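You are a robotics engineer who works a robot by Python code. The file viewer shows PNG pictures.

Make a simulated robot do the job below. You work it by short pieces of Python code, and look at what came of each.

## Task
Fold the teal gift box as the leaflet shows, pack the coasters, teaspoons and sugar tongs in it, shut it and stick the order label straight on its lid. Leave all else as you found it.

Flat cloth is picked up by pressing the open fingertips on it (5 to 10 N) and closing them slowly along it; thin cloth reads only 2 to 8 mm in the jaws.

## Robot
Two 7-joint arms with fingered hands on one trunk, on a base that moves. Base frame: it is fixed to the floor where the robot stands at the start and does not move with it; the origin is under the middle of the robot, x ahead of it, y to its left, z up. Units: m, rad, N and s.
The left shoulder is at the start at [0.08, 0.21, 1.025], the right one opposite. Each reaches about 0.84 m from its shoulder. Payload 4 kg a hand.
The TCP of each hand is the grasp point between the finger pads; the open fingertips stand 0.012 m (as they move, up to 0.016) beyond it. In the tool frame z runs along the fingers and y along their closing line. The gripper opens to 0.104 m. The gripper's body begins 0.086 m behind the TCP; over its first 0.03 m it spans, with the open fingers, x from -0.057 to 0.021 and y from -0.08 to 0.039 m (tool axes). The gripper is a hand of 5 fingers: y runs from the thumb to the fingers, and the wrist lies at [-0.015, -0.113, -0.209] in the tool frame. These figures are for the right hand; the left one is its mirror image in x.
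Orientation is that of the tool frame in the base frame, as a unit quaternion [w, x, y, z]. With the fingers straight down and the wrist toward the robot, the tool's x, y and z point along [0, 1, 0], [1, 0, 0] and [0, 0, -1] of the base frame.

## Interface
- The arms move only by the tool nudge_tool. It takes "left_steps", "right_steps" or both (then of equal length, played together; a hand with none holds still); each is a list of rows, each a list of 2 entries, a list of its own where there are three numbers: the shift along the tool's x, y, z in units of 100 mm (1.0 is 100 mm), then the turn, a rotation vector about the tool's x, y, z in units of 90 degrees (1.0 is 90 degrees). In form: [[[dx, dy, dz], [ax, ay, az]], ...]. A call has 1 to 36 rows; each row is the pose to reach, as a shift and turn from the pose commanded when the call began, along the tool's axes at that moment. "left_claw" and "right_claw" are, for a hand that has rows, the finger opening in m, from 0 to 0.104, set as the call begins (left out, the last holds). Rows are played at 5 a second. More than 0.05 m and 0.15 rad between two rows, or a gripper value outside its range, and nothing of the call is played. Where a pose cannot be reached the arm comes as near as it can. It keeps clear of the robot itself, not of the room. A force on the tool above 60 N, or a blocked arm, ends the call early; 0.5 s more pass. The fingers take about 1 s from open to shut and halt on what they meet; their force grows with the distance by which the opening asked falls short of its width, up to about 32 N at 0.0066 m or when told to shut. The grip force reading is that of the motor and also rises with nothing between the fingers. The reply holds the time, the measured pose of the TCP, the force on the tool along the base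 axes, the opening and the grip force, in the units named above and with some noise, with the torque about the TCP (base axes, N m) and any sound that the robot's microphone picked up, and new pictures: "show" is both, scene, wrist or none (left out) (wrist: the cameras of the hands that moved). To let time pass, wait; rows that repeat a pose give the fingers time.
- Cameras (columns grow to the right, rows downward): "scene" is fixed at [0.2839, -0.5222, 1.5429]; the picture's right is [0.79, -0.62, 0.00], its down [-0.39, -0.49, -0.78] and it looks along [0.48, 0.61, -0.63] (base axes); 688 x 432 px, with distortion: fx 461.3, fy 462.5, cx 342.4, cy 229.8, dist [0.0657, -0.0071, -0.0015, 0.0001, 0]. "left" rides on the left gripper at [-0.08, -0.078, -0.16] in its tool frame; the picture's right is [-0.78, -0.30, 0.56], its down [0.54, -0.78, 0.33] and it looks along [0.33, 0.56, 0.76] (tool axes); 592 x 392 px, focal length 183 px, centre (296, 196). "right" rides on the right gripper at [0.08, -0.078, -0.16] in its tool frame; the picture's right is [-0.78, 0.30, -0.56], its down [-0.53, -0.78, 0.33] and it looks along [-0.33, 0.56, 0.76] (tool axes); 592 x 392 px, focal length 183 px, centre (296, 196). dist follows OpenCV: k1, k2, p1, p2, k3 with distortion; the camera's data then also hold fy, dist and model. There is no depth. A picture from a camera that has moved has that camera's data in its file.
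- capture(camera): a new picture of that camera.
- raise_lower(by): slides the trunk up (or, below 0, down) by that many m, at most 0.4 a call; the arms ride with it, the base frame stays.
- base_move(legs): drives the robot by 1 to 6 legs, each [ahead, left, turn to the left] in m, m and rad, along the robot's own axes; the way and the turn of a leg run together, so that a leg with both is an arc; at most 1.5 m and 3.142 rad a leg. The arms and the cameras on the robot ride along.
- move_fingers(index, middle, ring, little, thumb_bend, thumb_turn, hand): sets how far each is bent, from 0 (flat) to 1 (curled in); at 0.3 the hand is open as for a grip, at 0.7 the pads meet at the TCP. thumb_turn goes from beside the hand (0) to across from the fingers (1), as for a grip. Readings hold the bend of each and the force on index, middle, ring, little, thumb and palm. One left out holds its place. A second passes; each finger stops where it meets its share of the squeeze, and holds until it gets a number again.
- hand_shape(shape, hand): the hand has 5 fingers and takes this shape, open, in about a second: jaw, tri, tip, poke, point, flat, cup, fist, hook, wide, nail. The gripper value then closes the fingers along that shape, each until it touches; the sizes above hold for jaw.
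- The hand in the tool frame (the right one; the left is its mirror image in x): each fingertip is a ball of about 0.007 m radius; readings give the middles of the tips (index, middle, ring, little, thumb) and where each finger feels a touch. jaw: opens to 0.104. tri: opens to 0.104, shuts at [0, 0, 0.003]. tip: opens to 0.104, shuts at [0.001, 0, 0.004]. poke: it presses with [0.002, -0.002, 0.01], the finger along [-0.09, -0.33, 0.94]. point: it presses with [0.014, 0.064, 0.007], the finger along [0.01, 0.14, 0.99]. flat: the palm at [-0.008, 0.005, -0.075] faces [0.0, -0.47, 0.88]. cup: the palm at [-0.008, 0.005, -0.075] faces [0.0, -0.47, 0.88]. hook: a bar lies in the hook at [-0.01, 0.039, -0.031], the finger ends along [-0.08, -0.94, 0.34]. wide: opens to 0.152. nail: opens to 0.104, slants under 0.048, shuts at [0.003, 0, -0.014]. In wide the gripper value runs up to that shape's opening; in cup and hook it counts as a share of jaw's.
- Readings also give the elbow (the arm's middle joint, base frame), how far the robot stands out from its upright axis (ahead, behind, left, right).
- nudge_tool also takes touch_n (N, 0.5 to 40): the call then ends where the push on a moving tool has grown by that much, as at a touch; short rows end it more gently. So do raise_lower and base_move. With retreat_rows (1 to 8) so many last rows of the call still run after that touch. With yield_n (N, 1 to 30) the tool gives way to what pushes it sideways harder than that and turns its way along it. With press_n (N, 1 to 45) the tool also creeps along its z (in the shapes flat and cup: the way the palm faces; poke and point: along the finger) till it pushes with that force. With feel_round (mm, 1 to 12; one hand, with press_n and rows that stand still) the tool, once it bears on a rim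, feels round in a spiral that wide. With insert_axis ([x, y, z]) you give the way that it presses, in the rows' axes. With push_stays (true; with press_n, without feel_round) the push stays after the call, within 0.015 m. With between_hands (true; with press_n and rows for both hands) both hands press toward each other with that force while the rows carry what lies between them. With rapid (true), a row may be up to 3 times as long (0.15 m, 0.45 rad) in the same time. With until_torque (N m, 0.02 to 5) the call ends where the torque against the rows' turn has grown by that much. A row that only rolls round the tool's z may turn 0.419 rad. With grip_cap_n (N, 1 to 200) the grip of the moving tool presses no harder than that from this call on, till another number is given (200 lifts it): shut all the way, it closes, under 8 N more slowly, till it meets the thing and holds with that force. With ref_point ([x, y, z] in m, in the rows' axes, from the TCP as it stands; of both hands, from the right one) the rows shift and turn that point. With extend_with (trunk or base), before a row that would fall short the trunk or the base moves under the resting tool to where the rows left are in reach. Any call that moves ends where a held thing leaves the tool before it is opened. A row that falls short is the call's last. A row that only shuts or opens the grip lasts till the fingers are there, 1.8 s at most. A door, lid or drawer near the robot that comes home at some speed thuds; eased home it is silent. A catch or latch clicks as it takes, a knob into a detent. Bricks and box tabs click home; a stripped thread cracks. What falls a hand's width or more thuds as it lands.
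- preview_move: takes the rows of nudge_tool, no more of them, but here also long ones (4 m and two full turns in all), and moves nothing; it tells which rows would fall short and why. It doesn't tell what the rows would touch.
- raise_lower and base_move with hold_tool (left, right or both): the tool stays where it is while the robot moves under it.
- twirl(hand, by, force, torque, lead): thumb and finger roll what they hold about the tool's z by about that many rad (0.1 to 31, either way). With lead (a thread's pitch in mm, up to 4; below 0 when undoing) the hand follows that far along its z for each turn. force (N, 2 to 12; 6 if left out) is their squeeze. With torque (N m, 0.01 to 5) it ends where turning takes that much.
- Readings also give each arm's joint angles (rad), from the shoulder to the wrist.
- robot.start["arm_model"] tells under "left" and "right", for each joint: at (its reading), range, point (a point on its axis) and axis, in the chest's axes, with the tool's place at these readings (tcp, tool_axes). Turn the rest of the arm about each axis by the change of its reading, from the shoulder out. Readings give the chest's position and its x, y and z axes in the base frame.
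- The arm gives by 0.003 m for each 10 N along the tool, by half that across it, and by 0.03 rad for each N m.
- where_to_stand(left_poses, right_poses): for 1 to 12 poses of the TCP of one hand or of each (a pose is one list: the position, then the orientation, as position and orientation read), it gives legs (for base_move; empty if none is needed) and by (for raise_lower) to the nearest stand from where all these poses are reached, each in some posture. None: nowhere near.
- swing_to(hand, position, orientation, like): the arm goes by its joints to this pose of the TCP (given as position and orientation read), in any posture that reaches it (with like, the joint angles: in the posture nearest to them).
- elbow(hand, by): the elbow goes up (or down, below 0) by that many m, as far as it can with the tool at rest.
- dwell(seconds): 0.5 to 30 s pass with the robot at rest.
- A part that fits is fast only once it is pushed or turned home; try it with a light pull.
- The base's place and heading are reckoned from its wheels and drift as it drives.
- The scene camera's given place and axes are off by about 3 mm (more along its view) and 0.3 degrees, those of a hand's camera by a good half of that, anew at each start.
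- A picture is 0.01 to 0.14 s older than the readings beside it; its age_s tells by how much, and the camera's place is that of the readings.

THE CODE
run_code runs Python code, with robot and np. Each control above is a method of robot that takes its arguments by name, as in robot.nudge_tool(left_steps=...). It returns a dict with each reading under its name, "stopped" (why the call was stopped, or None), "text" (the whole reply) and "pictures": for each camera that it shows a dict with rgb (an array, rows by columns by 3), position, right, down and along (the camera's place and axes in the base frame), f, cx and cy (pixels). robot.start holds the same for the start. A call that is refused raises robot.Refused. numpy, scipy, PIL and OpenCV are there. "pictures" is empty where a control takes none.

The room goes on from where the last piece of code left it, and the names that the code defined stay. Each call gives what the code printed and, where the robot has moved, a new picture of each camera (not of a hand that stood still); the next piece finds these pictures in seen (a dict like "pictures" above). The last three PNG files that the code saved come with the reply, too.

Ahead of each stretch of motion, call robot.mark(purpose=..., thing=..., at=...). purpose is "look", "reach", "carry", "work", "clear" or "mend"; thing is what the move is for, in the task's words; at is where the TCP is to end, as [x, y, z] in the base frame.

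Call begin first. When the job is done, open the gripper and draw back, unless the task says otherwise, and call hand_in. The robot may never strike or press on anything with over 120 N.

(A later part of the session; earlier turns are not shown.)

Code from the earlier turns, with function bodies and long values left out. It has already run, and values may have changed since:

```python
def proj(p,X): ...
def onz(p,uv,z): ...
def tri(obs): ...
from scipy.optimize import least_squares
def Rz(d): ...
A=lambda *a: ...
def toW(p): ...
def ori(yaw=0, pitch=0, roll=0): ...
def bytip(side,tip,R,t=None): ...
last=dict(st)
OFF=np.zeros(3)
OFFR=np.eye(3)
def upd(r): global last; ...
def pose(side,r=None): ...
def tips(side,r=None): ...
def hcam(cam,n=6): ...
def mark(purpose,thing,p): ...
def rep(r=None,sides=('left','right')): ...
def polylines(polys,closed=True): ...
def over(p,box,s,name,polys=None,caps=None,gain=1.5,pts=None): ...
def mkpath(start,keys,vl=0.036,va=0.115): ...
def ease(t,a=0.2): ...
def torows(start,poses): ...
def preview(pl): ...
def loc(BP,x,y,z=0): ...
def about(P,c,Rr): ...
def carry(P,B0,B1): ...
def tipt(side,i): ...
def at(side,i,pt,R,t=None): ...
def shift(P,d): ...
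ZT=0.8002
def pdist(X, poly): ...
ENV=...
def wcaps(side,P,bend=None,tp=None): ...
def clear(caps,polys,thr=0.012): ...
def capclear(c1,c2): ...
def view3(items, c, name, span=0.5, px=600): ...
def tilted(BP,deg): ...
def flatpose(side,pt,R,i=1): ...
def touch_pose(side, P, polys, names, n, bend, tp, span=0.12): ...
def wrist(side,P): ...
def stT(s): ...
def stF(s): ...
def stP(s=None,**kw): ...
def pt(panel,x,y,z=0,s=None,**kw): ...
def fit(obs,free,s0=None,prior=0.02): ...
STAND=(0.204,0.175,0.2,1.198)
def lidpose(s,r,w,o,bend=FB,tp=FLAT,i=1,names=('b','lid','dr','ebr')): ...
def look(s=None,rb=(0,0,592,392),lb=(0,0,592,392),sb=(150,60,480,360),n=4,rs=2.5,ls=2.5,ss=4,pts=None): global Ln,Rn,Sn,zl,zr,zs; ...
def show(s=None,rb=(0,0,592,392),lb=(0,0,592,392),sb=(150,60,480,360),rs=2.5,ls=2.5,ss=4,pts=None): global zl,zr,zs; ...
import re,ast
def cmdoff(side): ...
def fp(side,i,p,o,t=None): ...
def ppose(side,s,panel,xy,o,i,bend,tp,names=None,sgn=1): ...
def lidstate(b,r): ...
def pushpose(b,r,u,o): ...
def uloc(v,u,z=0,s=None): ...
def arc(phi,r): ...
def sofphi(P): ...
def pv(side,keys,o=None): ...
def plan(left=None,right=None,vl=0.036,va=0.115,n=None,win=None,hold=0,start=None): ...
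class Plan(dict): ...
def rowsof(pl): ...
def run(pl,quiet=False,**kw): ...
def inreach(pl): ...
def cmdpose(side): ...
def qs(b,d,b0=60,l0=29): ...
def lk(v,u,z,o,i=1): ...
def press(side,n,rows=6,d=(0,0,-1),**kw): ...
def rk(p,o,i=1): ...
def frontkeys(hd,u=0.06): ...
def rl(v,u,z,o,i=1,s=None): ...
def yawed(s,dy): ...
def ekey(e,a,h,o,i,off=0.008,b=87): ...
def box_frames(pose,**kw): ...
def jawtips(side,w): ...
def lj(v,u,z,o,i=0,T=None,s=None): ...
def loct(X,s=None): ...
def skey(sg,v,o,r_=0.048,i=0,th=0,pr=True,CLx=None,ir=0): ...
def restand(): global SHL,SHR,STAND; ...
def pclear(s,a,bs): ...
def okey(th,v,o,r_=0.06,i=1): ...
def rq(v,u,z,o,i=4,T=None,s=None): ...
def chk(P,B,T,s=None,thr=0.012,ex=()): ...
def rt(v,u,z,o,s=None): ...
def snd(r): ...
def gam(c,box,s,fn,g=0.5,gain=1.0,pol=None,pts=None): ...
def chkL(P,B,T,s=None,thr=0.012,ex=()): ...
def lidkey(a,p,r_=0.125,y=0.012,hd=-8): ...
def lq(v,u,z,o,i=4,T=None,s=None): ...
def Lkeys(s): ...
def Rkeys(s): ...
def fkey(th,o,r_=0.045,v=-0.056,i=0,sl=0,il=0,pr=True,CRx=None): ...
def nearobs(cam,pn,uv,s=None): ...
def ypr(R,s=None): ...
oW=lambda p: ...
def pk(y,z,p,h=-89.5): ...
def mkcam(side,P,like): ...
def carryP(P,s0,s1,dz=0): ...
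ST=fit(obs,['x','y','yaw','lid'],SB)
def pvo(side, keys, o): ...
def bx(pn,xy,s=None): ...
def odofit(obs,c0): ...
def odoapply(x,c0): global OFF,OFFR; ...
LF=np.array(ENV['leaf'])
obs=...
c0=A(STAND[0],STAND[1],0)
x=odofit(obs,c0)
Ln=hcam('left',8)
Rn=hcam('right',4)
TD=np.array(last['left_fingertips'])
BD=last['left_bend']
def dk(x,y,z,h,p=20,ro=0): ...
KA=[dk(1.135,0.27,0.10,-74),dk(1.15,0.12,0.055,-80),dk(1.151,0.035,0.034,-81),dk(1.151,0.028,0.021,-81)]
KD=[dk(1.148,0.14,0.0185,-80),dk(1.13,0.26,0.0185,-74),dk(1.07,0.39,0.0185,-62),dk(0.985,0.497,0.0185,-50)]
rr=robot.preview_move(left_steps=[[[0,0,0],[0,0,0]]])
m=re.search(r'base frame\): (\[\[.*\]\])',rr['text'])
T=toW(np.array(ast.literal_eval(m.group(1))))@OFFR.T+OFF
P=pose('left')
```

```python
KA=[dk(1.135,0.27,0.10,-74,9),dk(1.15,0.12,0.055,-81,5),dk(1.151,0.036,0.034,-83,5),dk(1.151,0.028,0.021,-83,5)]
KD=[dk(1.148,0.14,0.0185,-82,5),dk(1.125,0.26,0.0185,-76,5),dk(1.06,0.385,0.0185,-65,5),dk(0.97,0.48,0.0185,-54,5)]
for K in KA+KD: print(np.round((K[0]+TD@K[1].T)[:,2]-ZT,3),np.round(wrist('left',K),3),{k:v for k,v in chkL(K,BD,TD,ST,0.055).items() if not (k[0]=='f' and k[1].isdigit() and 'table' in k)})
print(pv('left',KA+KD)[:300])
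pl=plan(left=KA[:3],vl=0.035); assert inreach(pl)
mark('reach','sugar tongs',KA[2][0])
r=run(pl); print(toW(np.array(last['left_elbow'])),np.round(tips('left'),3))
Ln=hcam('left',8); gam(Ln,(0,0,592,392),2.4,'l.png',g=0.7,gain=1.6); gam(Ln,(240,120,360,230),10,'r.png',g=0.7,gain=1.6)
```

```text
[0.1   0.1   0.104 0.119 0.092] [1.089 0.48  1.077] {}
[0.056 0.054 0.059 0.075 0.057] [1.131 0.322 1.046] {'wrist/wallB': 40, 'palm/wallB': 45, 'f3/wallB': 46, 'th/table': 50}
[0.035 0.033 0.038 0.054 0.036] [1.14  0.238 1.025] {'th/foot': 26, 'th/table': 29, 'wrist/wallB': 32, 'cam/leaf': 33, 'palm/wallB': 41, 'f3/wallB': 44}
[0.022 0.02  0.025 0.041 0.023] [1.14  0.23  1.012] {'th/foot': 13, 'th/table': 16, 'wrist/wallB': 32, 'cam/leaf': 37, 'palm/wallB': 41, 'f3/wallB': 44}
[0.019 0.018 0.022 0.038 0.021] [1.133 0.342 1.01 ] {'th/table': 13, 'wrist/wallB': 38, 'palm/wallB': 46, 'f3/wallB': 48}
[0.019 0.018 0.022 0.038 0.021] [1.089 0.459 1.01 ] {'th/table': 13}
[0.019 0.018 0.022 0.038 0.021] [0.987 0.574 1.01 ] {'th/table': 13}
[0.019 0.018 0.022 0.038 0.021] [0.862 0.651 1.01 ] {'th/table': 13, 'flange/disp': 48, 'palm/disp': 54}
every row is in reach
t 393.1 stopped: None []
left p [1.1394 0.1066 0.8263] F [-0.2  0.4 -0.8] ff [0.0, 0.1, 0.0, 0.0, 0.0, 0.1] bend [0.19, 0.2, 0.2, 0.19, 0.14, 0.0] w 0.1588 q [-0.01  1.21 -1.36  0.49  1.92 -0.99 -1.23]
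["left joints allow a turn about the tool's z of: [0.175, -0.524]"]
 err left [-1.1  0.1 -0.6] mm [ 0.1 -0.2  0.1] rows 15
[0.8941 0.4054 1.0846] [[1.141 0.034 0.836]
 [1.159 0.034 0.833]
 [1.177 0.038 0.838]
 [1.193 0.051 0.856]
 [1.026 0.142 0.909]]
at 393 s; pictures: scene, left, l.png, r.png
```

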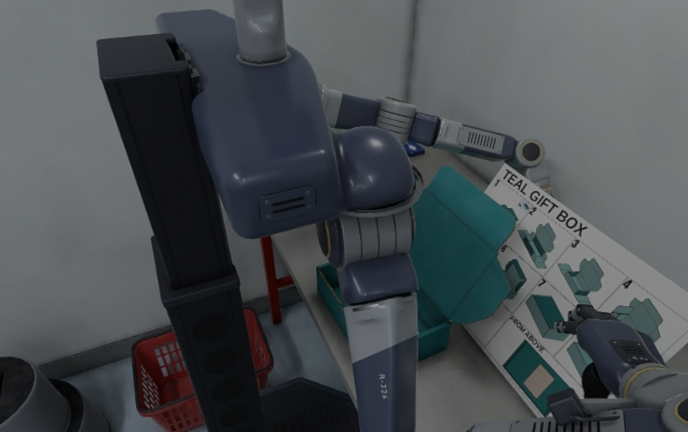

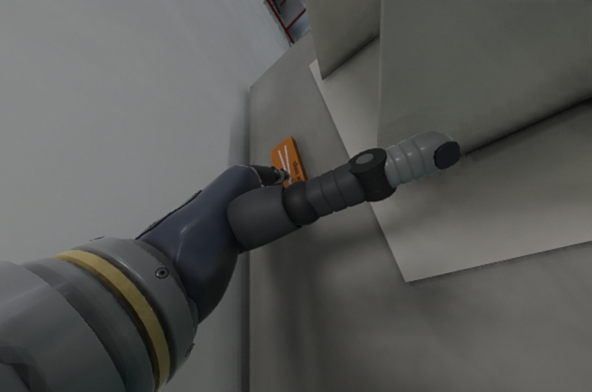

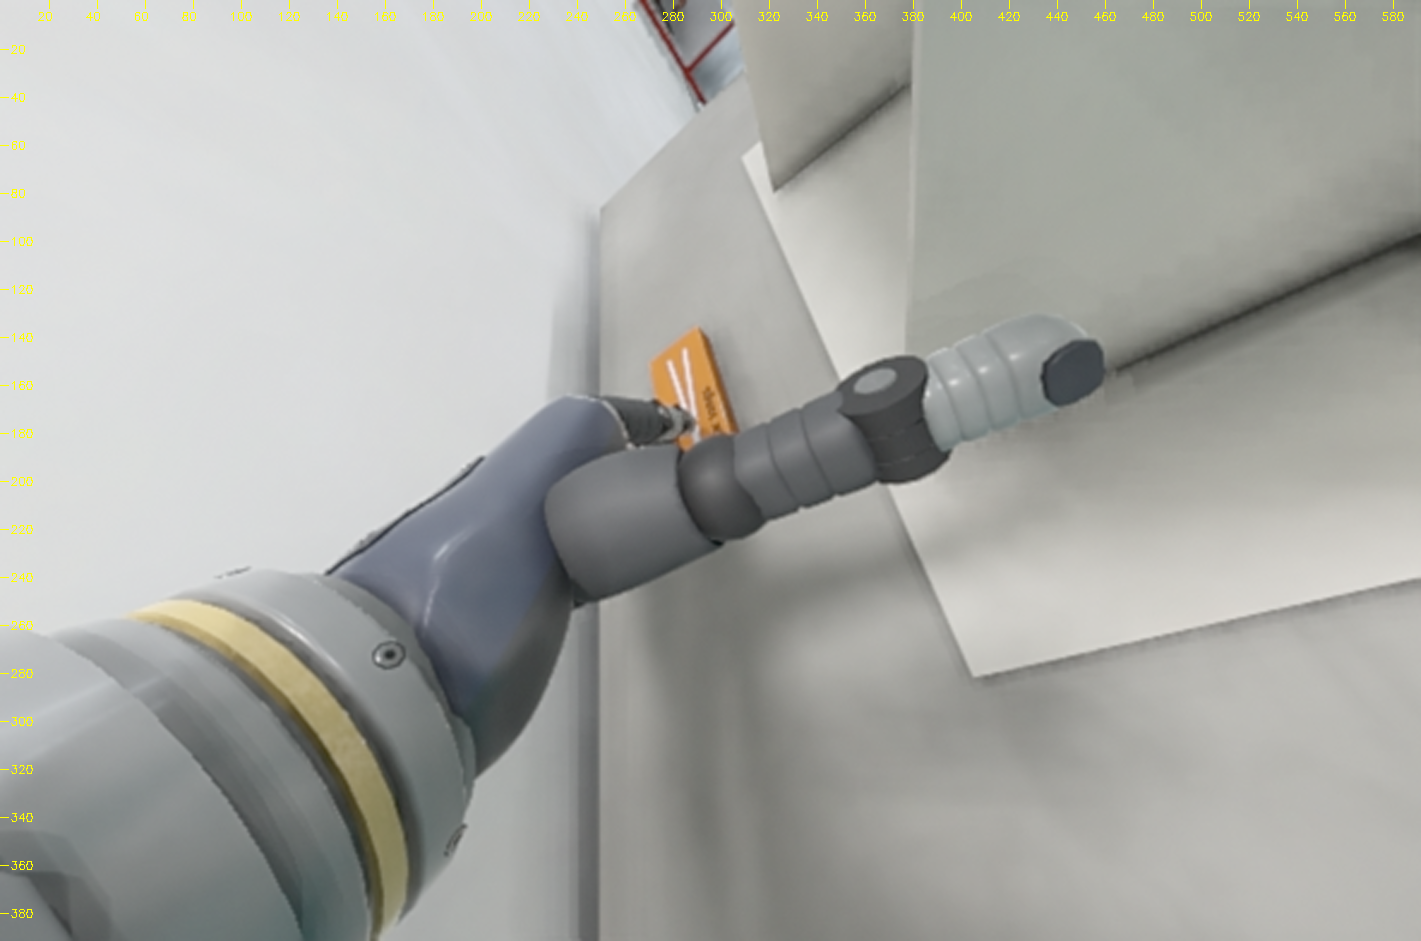

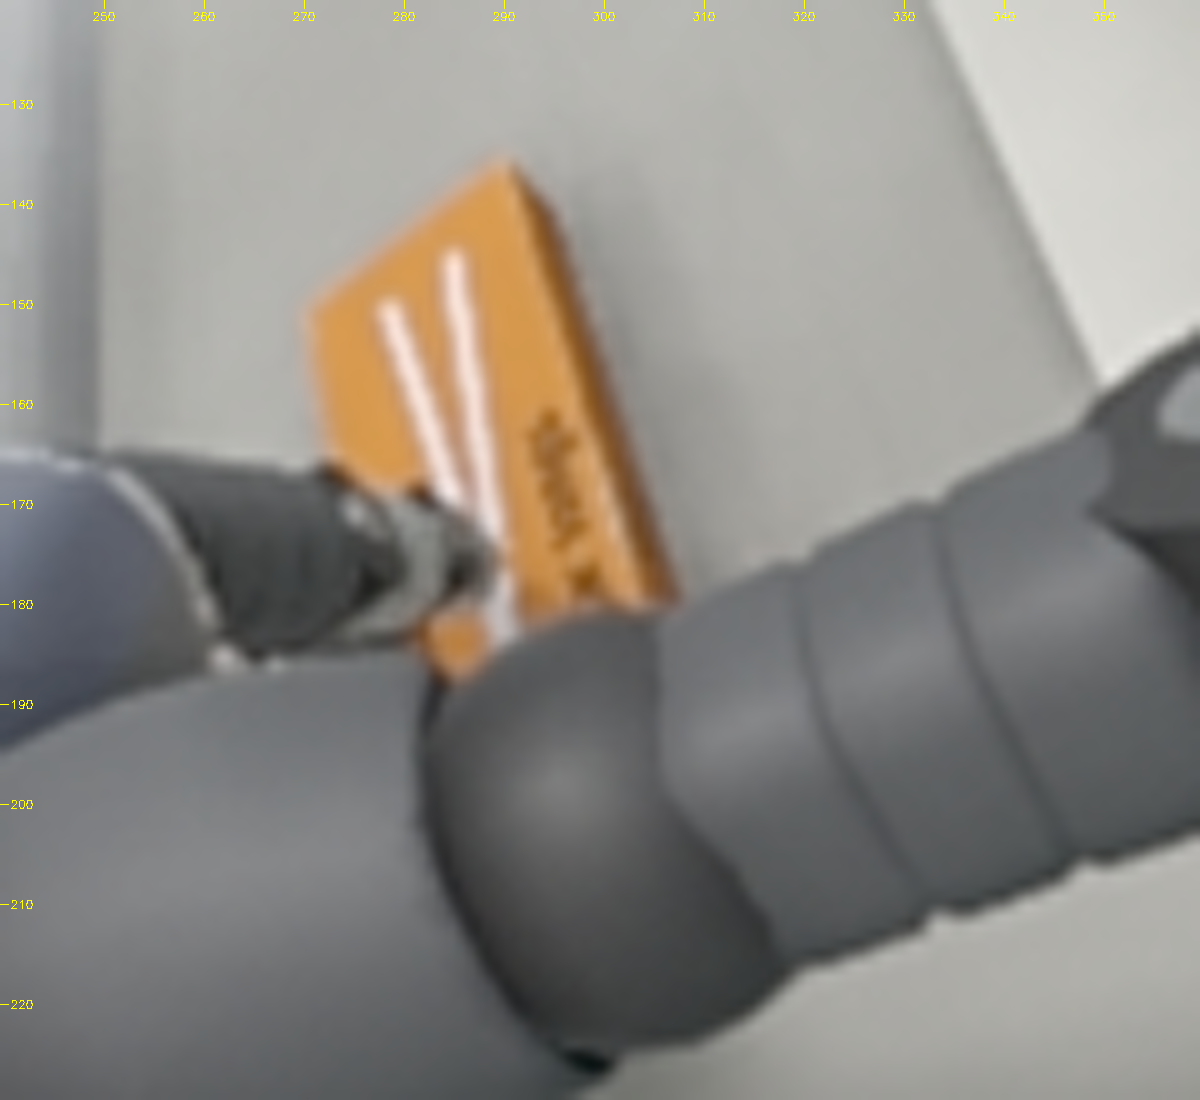

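```python
TD=np.array(last['left_fingertips']); BD=last['left_bend']; print(np.round(TD,3).tolist())
print(np.round(onz(Ln,[(270.5,151),(290.3,135.5),(303.5,178)],0.811),3), 'foot corner',np.round(onz(Ln,[(405,282)],ZT),3))
KD=[dk(1.148,0.14,0.0175,-82,5,2),dk(1.125,0.26,0.0175,-76,5,2),dk(1.06,0.385,0.0175,-65,5,2),dk(0.97,0.48,0.0175,-54,5,2)]
K0=dk(1.150,0.030,0.0165,-83,5,2)
for K in [K0]+KD: print(np.round((K[0]+TD@K[1].T)[:,2]-ZT,3),np.round(K[0]+K[1]@TD[4],3),{k:v for k,v in chkL(K,BD,TD,ST,0.05).items() if not (k[0]=='f' and k[1].isdigit() and 'table' in k)})
pl=plan(left=[K0],n=5); assert inreach(pl)
mark('reach','sugar tongs',K0[0])
r=run(pl,touch_n=2.5); print(np.round(tips('left'),3),last['left_touch'])
```

```text
[[-0.007, 0.073, -0.004], [0.011, 0.075, -0.0], [0.029, 0.073, -0.005], [0.046, 0.064, -0.024], [-0.108, -0.042, -0.087]]
[[ 1.179 -0.063  0.811]
 [ 1.135 -0.065  0.811]
 [ 1.129  0.03   0.811]] foot corner [[1.069 0.17  0.8  ]]
[0.018 0.015 0.02  0.04  0.087] [1.024 0.139 0.888] {'cam/leaf': 36, 'th/gusset': 37, 'wrist/wallB': 40, 'f3/wallB': 45, 'palm/wallB': 45}
[0.019 0.016 0.021 0.041 0.088] [1.02  0.247 0.889] {'wrist/wallB': 45, 'f3/wallB': 48, 'palm/wallB': 49}
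[0.019 0.016 0.021 0.041 0.088] [0.987 0.353 0.889] {}
[0.019 0.016 0.021 0.041 0.088] [0.906 0.449 0.889] {}
[0.019 0.016 0.021 0.041 0.088] [0.807 0.514 0.889] {'flange/disp': 48}
t 394.6 stopped: stopped in row 5 (left hand): the force on the tool changed by as much as was asked; the commanded pose now lies on the row's line, as far along as the tool got []
left p [1.1398 0.1044 0.8149] F [-0.7 -0.2  0.5] ff [0.0, 1.2, 0.0, 0.0, 0.0, 0.0] bend [0.19, 0.2, 0.2, 0.19, 0.13, 0.0] w 0.1589 q [-0.02  1.18 -1.35  0.48  1.9  -0.96 -1.26]
["left joints allow a turn about the tool's z of: [0.175, -0.524]", "stopped in row 5 (left hand): the force on the tool changed by as much as was asked; the commanded pose now lies on the row's line, as far along as the tool got"]
 err left [0.2 1.5 6.7] mm [ 0.   0.8 -0.1] rows 5
[[1.141 0.032 0.825]
 [1.159 0.031 0.822]
 [1.177 0.036 0.827]
 [1.192 0.049 0.846]
 [1.025 0.14  0.896]] [None, [0.0106, 0.0759, 0.0057], None, None, None]
at 395 s; pictures: scene, left
```

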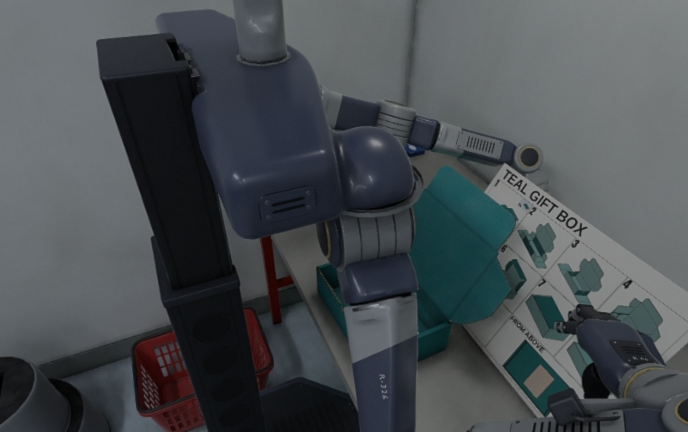

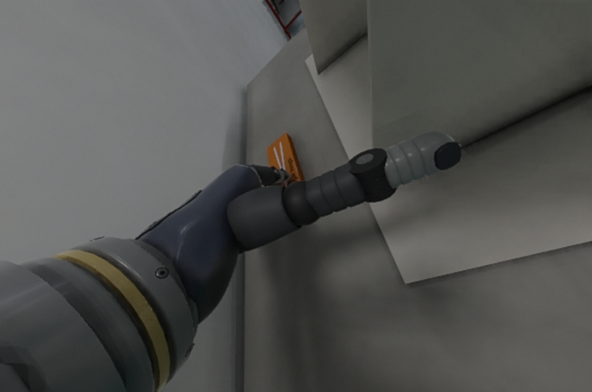

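```python
zc=0.0215
KD=[dk(1.150,0.034,zc,-83,5,2),dk(1.148,0.14,zc,-82,5,2),dk(1.125,0.26,zc,-76,5,2),dk(1.06,0.385,zc,-65,5,2),dk(0.97,0.48,zc,-54,5,2)]
C=cmdpose('left')
pl=plan(left=KD,vl=0.027,start={'left':C}); pl['left']=[KD[0]]*2+pl['left']; print(len(pl['left'])); assert inreach(pl)
mark('carry','sugar tongs',KD[-1][0])
r=run(pl,press_n=6,insert_axis=[float(x) for x in C[1].T@A(0,0,-1)]); snd(r); print(np.round(tips('left'),3),last['left_touch'],toW(np.array(last['left_elbow'])))
Ln=hcam('left',8); gam(Ln,(0,0,592,392),2.4,'l.png',g=0.7,gain=1.6); gam(Ln,(240,110,360,230),10,'r.png',g=0.7,gain=1.6)
```

```text
26
t 400.3 stopped: None []
left p [0.9295 0.5412 0.8135] F [2.9 2.1 8.9] ff [0.0, 8.6, 0.0, 0.0, 0.1, 0.0] bend [0.19, 0.2, 0.2, 0.19, 0.1, 0.0] w 0.1595 q [ 1.71  0.82 -1.48  1.5   1.52 -1.3  -1.3 ]
["left joints allow a turn about the tool's z of: [2.269, -2.094]"]
 err left [4.  2.5 0.3] mm [-0.9 -1.   0. ] rows 26
sounds: []
[[0.966 0.478 0.825]
 [0.983 0.486 0.822]
 [0.995 0.5   0.828]
 [1.001 0.518 0.847]
 [0.809 0.517 0.892]] [None, [0.0077, 0.0805, 0.0076], None, None, None] [0.5648 0.5955 0.9887]
at 401 s; pictures: scene, left, l.png, r.png
```

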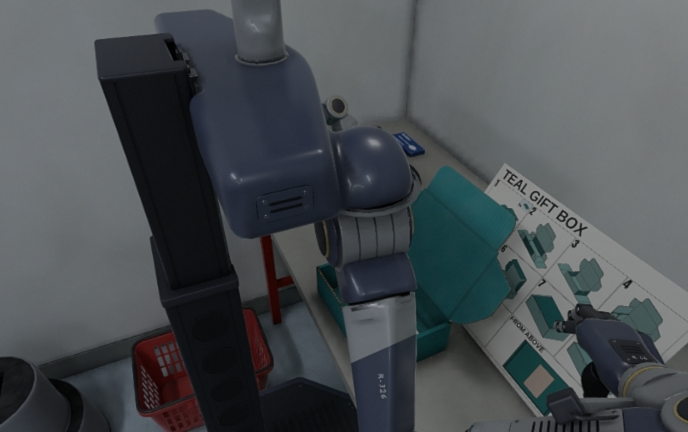

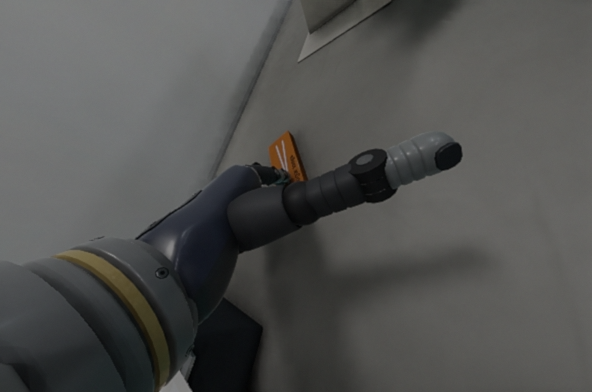

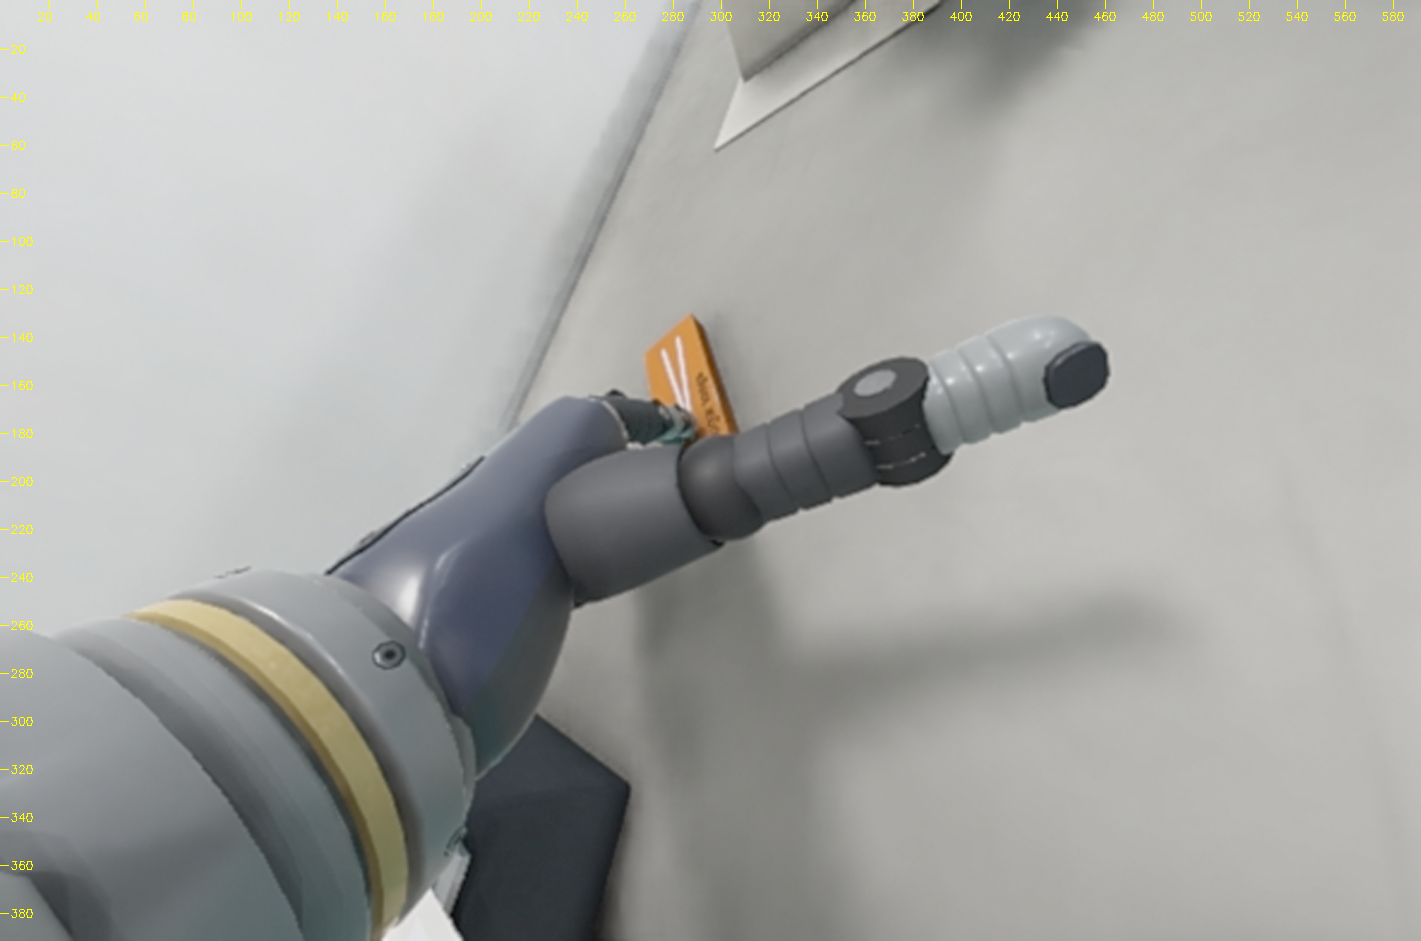

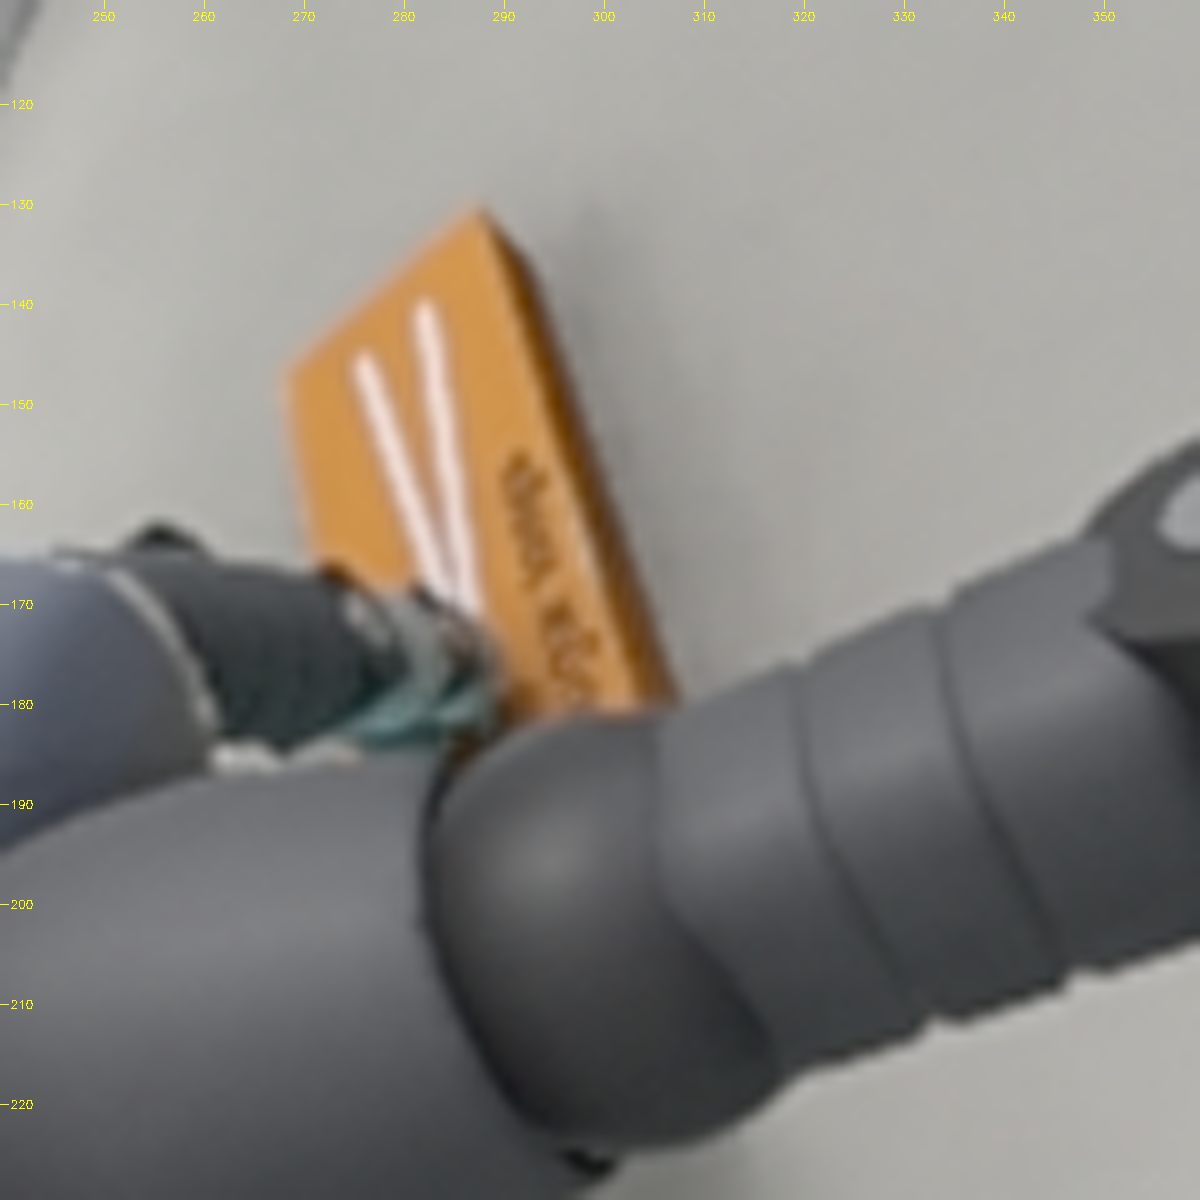

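```python
Ltongs=Ln; print(np.round(onz(Ln,[(267.8,147),(287.7,130),(303.5,180)],0.8135),3))
C=cmdpose('left')
PTa=(A(1.135,0.715,0.915),ori(0,0,0))
KL=[shift(C,(0,0,0.04)),(A(0.965,0.555,0.915),ori(-42,4,1)),(A(1.06,0.64,0.935),ori(-18,1,0)),PTa]
pl=plan(left=KL,vl=0.036,start={'left':C}); assert inreach(pl)
TW=jawtips('left',0.13)
for P in pl['left']: print(np.round(P[0],3),{k:v for k,v in chkL(P,TW[1],TW[0],ST,0.035).items() if 'table' not in k})
mark('reach','teaspoons',PTa[0])
r=run(pl,left_claw=0.125); print(np.round(last['left_fingertips'],3).tolist(),toW(np.array(last['left_elbow'])))
Ln=hcam('left',10); gam(Ln,(0,0,592,392),2.4,'l.png',g=0.7,gain=1.6); gam(Ln,(260,150,420,330),7,'r.png',g=0.7,gain=1.6); Sn=hcam('scene',6); gam(Sn,(340,60,480,180),9,'s.png',g=0.7,gain=1.6)
```

```text
[[1.041 0.411 0.814]
 [1.003 0.388 0.814]
 [0.942 0.48  0.814]]
[0.926 0.539 0.814] {}
[0.926 0.539 0.834] {}
[0.93  0.54  0.866] {}
[0.948 0.547 0.9  ] {}
[0.97  0.558 0.917] {}
[0.993 0.576 0.925] {}
[1.019 0.6   0.931] {}
[1.045 0.626 0.934] {}
[1.07  0.65  0.935] {}
[1.094 0.673 0.93 ] {}
[1.117 0.696 0.923] {}
[1.13  0.71  0.917] {'f2/wallB': 33, 'th/disp': 34, 'f1/wallB': 34, 'f0/wallB': 35}
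[1.135 0.715 0.915] {'f2/wallB': 29, 'f0/wallB': 30, 'f1/wallB': 30, 'th/disp': 32, 'f3/wallB': 33}
t 404.3 stopped: None []
left p [1.1361 0.7152 0.9212] F [0.6 1.  0. ] ff [0.0, 0.0, 0.0, 0.0, 0.1, 0.0] bend [0.25, 0.24, 0.23, 0.18, 0.0, 1.0] w 0.1263 q [ 1.07  1.27 -1.16  0.8   1.29 -1.02 -0.4 ]
["left joints allow a turn about the tool's z of: [0.524, -1.92]"]
 err left [1.1 0.2 6.2] mm [ 1.2 -0.5  0.1] rows 13
[[-0.006, 0.069, -0.004], [0.01, 0.071, -0.002], [0.029, 0.07, -0.006], [0.043, 0.067, -0.026], [-0.0, -0.069, -0.005]] [0.7333 0.6416 1.1013]
at 404 s; pictures: scene, left, l.png, r.png, s.png
```

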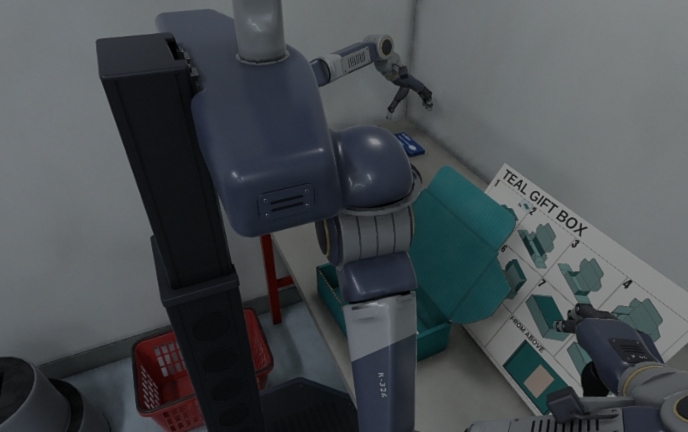

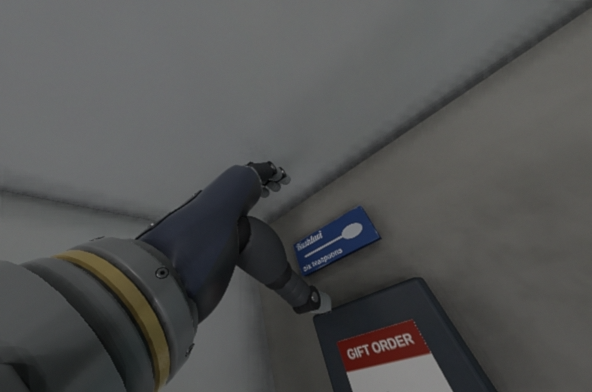

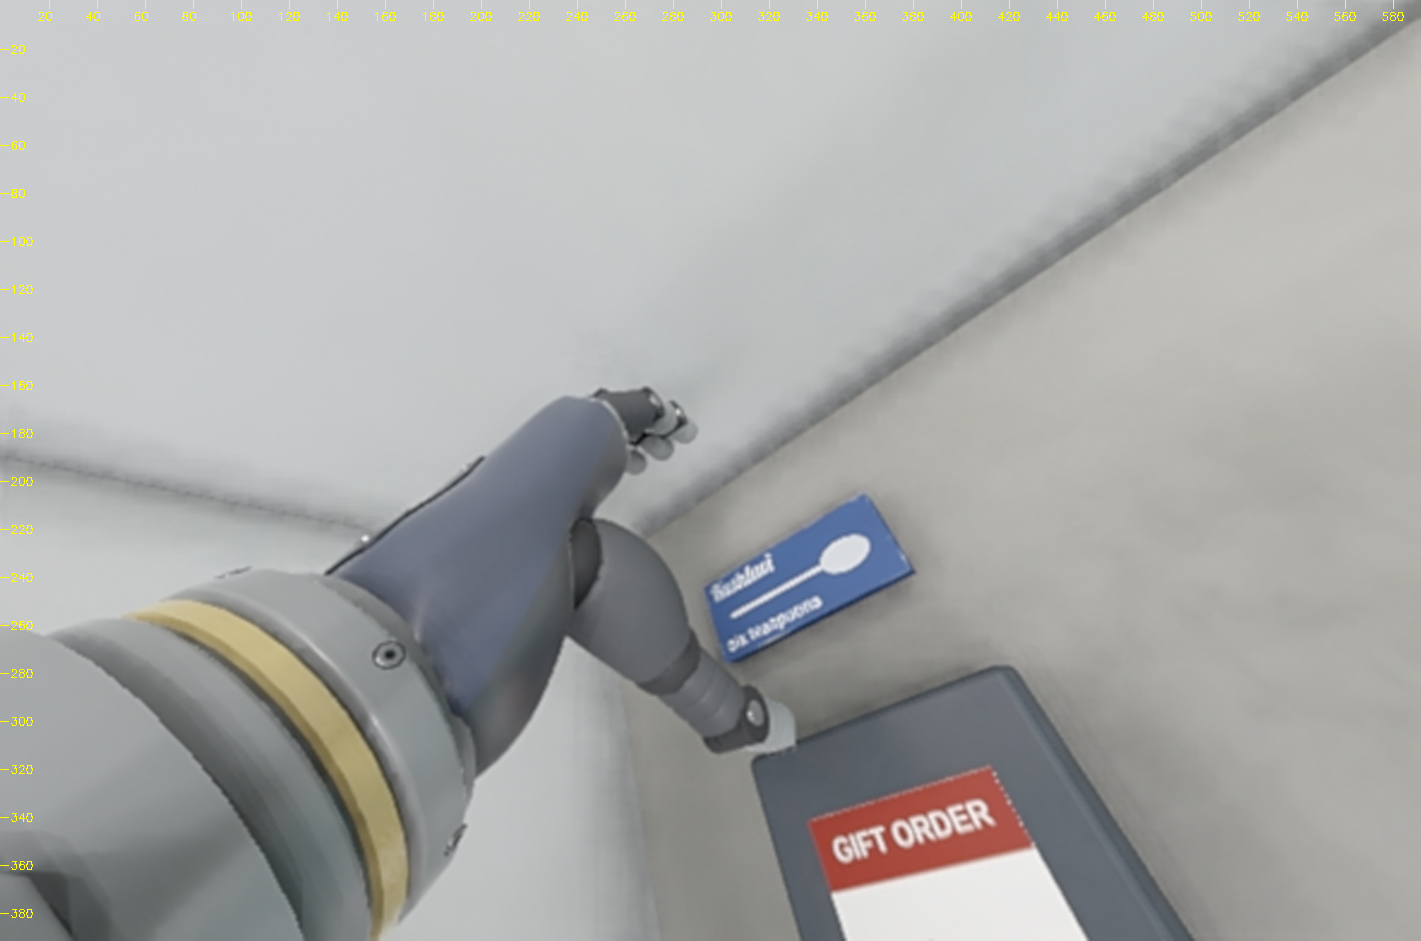

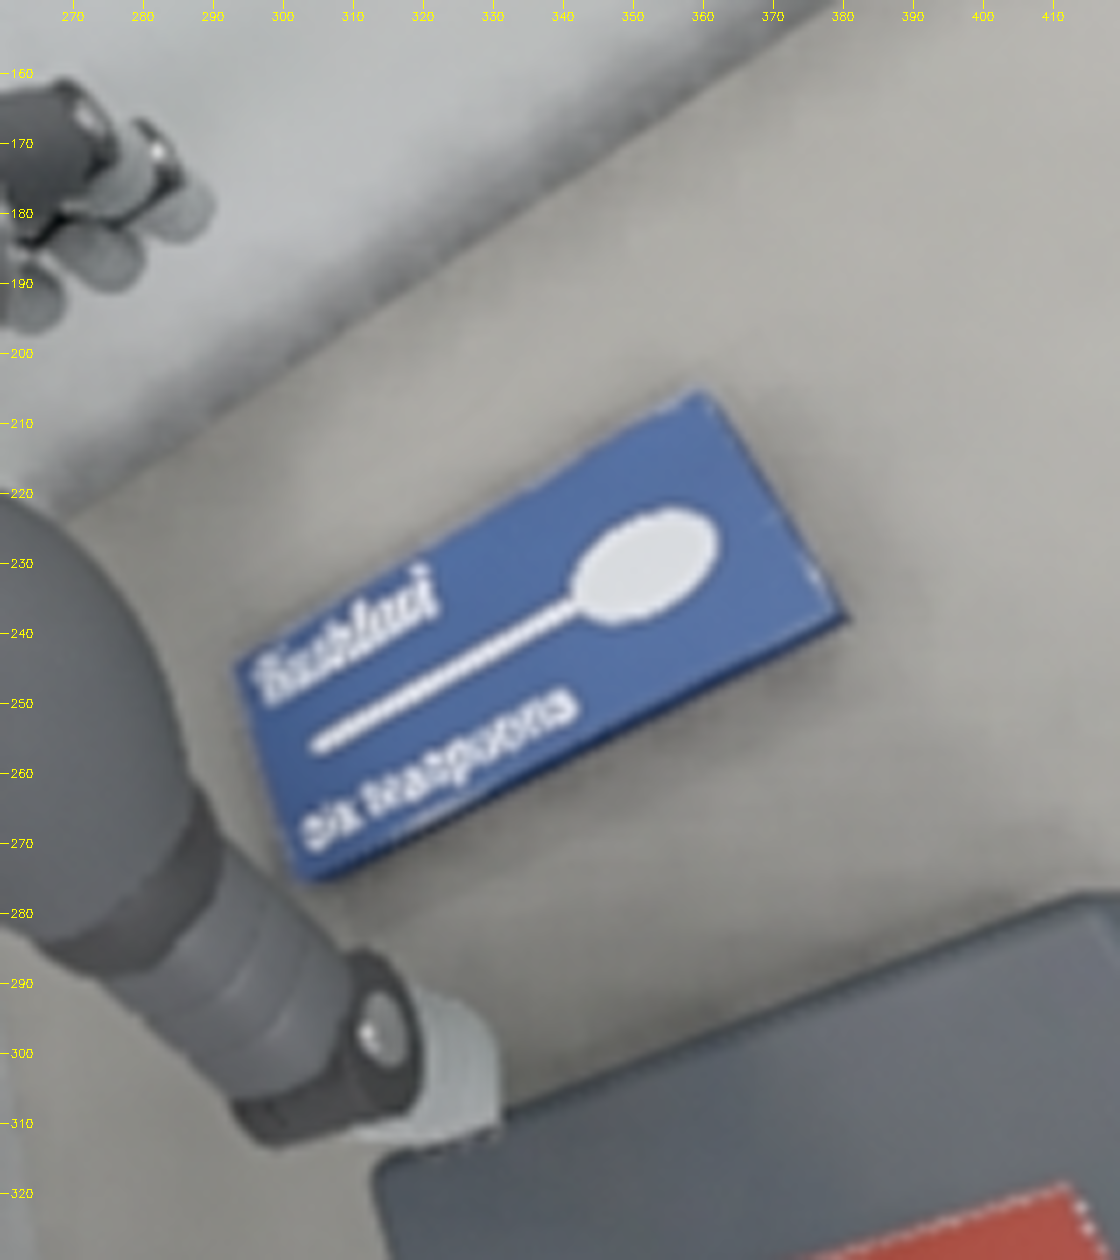

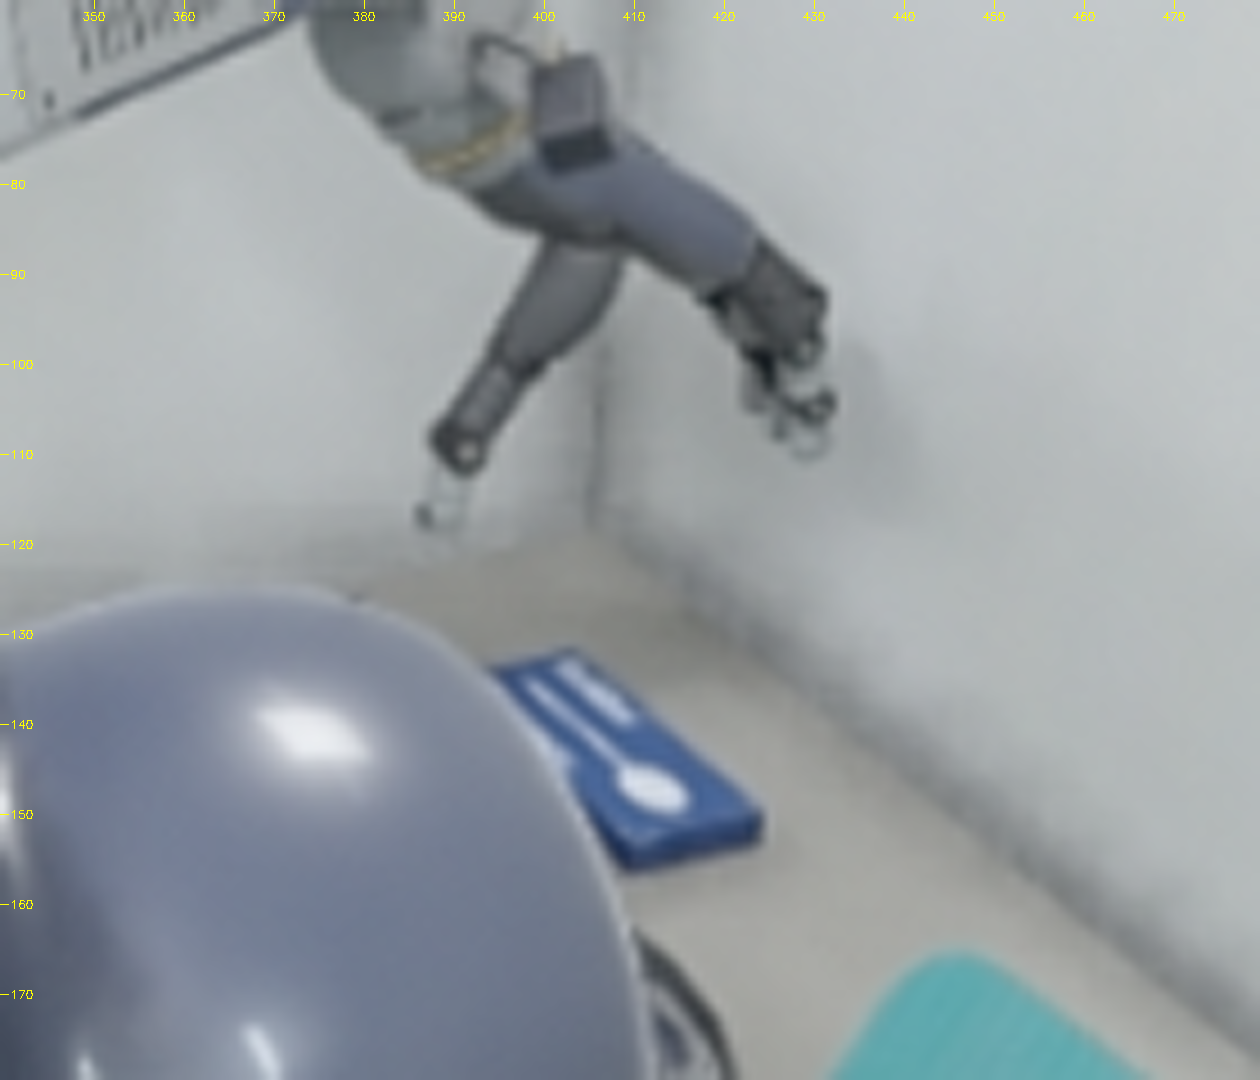

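```python
Llab1=Ln
Q=onz(Ln,[(293,244.5),(359.7,205),(379.5,236.5),(302,275)],0.8135); TS=Q.mean(0); d=(Q[0]+Q[3]-Q[1]-Q[2]); hs=np.degrees(np.arctan2(d[1],d[0]))-90
print(np.round(Q,3).tolist(),np.round([np.linalg.norm(Q[i]-Q[(i+1)%4]) for i in range(4)],3),np.round(TS,4),hs)
print('disp back',np.round(onz(Ln,[(313,316),(420,277)],0.872),3),'label far',np.round(onz(Ln,[(337,342),(412.5,319)],0.872),3))
print(tri([(Ln,A(359.7,205)),(Sn,A(424.3,149.7))]),tri([(Ln,A(293,244.5)),(Sn,A(403,131.3))]))
T78,B78=jawtips('left',0.078)
PG=(A(TS[0],TS[1]-0.004,ZT+0.010),ori(hs,0,0))
C=cmdpose('left'); print(np.round(C[0]-pose('left')[0],4))
KL=[shift(PG,(-0.001,-0.002,0.065)),shift(PG,(0,0,0.012))]
pl=plan(left=KL,vl=0.026,start={'left':C},win={'left':(0.15,1)}); assert inreach(pl)
for P in pl['left'][-3:]: print(np.round(P[0],3),{k:v for k,v in chkL(P,B78,T78,ST,0.035).items() if 'table' not in k})
mark('reach','teaspoons',PG[0])
r=run(pl,left_claw=0.078); print(np.round(tips('left')-A(TS[0],TS[1],ZT),4))
```

```text
[[1.173, 0.793, 0.814], [1.174, 0.661, 0.814], [1.121, 0.661, 0.814], [1.121, 0.794, 0.814]] [0.132 0.053 0.133 0.052] [1.1472 0.7272 0.8135] -0.047696142739113156
disp back [[1.063 0.759 0.872]
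 [1.061 0.642 0.872]] label far [[1.035 0.741 0.872]
 [1.035 0.666 0.872]]
(array([1.1738, 0.6615, 0.8128]), [array([0. , 0.1]), array([ 0.1, -0. ])]) (array([1.1705, 0.7915, 0.8174]), [array([-0.1,  0.8]), array([ 0.4, -0. ])])
[-0.0012 -0.0003 -0.0004]
[1.147 0.722 0.859] {'th/disp': 23}
[1.147 0.723 0.834] {'th/disp': 26}
[1.147 0.723 0.822] {'th/disp': 25}
t 407.0 stopped: None []
left p [1.1481 0.7236 0.8212] F [ 1.2 -0.8 -0.6] ff [0.1, 0.1, 0.0, 0.1, 0.0, 0.1] bend [0.4, 0.4, 0.4, 0.41, 0.41, 0.99] w 0.0771 q [ 0.92  1.17 -1.09  0.46  1.36 -0.85 -0.67]
["left joints allow a turn about the tool's z of: [0.175, -1.571]"]
 err left [ 1.   0.3 -1. ] mm [0.3 0.  0.2] rows 6
[[ 0.0463 -0.0091  0.0168]
 [ 0.0478  0.008   0.0174]
 [ 0.0481  0.0244  0.0214]
 [ 0.0475  0.0379  0.035 ]
 [-0.0459 -0.0037  0.0183]]
at 407 s; pictures: scene, left
```

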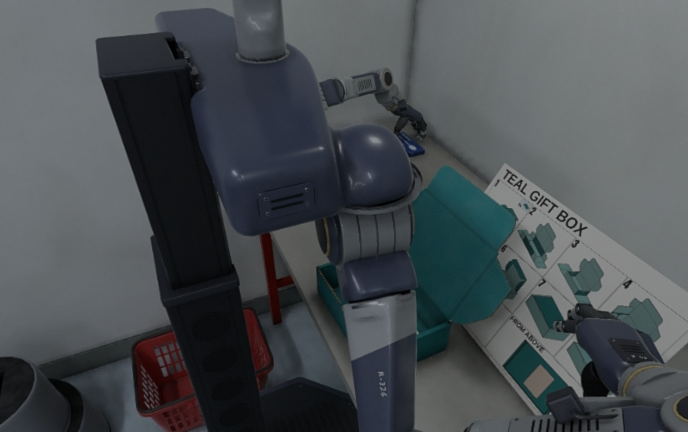

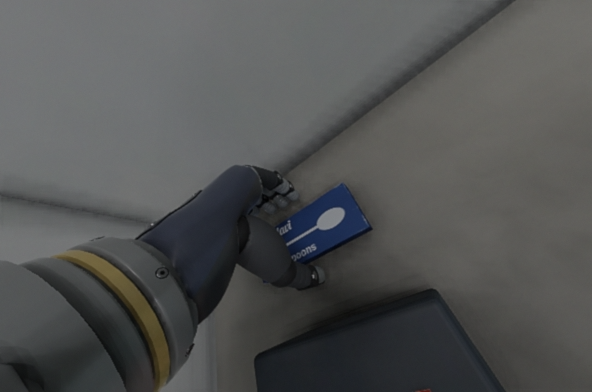

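```python
C=cmdpose('left'); PG=(A(TS[0]-0.001,TS[1]-0.004,ZT+0.0125),C[1])
pl=plan(left=[PG],n=3,start={'left':C}); assert inreach(pl)
r=run(pl,touch_n=2.5); print(np.round(tips('left')-A(TS[0],TS[1],ZT),4))
C=cmdpose('left'); pl=Plan({'left':[C]*4}); pl.start={'left':C}
r=run(pl,left_claw=0.04,grip_cap_n=14); print(np.round(tips('left')-A(TS[0],TS[1],ZT),4),last['left_touch'],last['left_grip_force'])
PGs=pose('left')
```

```text
t 408.0 stopped: None []
left p [1.1458 0.7233 0.8118] F [ 0.3  0.7 -0.9] ff [0.0, 0.0, 0.0, 0.0, 0.0, 0.0] bend [0.4, 0.4, 0.4, 0.41, 0.41, 0.99] w 0.0771 q [ 0.91  1.15 -1.09  0.44  1.36 -0.84 -0.69]
["left joints allow a turn about the tool's z of: [0.175, -1.571]"]
 err left [-0.4  0.1 -0.9] mm [-0.7  0.2 -0.2] rows 3
[[ 0.044  -0.0094  0.0074]
 [ 0.0455  0.0077  0.008 ]
 [ 0.0458  0.0241  0.012 ]
 [ 0.0452  0.0376  0.0256]
 [-0.0483 -0.004   0.0089]]
t 409.6 stopped: None []
left p [1.1458 0.7233 0.812 ] F [-0.2 -0.1  0.3] ff [7.7, 4.1, 2.0, 0.0, 13.4, 0.1] bend [0.51, 0.51, 0.52, 0.55, 0.52, 1.0] w 0.0483 q [ 0.91  1.15 -1.09  0.44  1.36 -0.84 -0.69]
["left joints allow a turn about the tool's z of: [0.175, -1.571]"]
 err left [-0.6  0.2 -0.9] mm [ 0.5  0.2 -0.2] rows 4
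[[ 0.0304 -0.01    0.0083]
 [ 0.0311  0.0075  0.0083]
 [ 0.029   0.0244  0.0121]
 [ 0.0276  0.0388  0.0238]
 [-0.0348 -0.0045  0.009 ]] [[-0.0054, 0.0277, 0.0041], [0.0115, 0.027, 0.0041], [0.0273, 0.0265, -0.0002], None, [-0.0012, -0.0286, 0.003]] 13.9
at 410 s; pictures: scene, left
```

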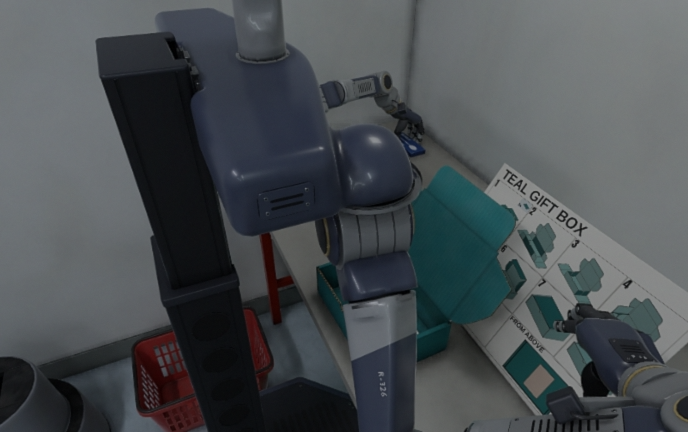

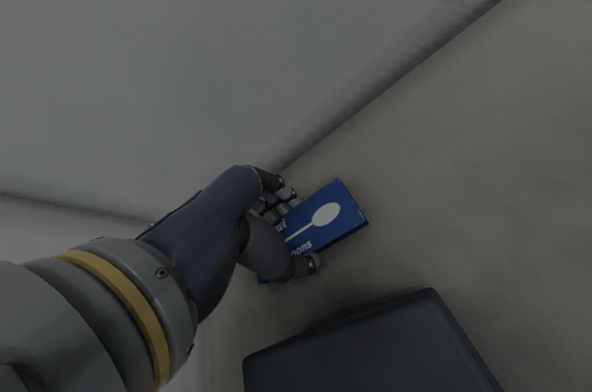

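```python
C=cmdpose('left')
KL=[shift(C,(0,0,0.04)),shift(C,(-0.008,-0.02,0.10)),(A(1.06,0.60,0.945),ori(0,0,0)),(A(0.97,0.47,0.945),ori(0,0,0))]
pl=plan(left=KL,vl=0.036,start={'left':C}); assert inreach(pl)
mark('carry','teaspoons',rt(0,-0.02,0.028,(0,0,0))[0])
r=run(pl); print(toW(np.array(last['left_elbow'])))
assert last['left_grip_force']>8
r=upd(robot.base_move(legs=[[-0.235,0,0]])); rep(r); restand()
look(ST,rb=(100,0,420,340),rs=4,lb=(200,0,592,392),ls=3,sb=(250,100,600,432),ss=3.8,n=6)
```

```text
t 412.8 stopped: None []
left p [0.9683 0.4707 0.945 ] F [ 0.6  0.1 -1.3] ff [6.9, 4.4, 2.2, 0.0, 13.6, 0.1] bend [0.51, 0.51, 0.52, 0.55, 0.53, 1.0] w 0.0485 q [ 1.47  1.08 -1.46  2.09  0.85 -1.32  0.53]
["left joints allow a turn about the tool's z of: [3.491, -2.269]"]
 err left [-1.7  0.7  0. ] mm [-0.4 -0.5 -0. ] rows 14
[0.6211 0.6466 1.0529]
t 414.4 stopped: None []
left p [0.7243 0.4748 0.9468] F [-0.3 -0.1 -1. ] ff [6.8, 4.4, 2.3, 0.0, 13.4, 0.0] bend [0.51, 0.51, 0.52, 0.55, 0.53, 1.0] w 0.0485 q [ 1.47  1.08 -1.46  2.08  0.86 -1.32  0.52]
right p [ 0.5882 -0.214   1.0131] F [-0.2 -0.7  0.5] ff [0.0, 0.1, 0.0, 0.0, 0.0, 0.1] bend [0.29, 0.28, 0.28, 0.24, 0.38, 0.97] w 0.1086 q [ 1.7   0.83 -0.78  1.66  1.84 -2.02 -1.09]
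stand [0.284 0.176 0.367 1.198]
at 414 s; pictures: scene, right, left, r.png, l.png, s.png
```

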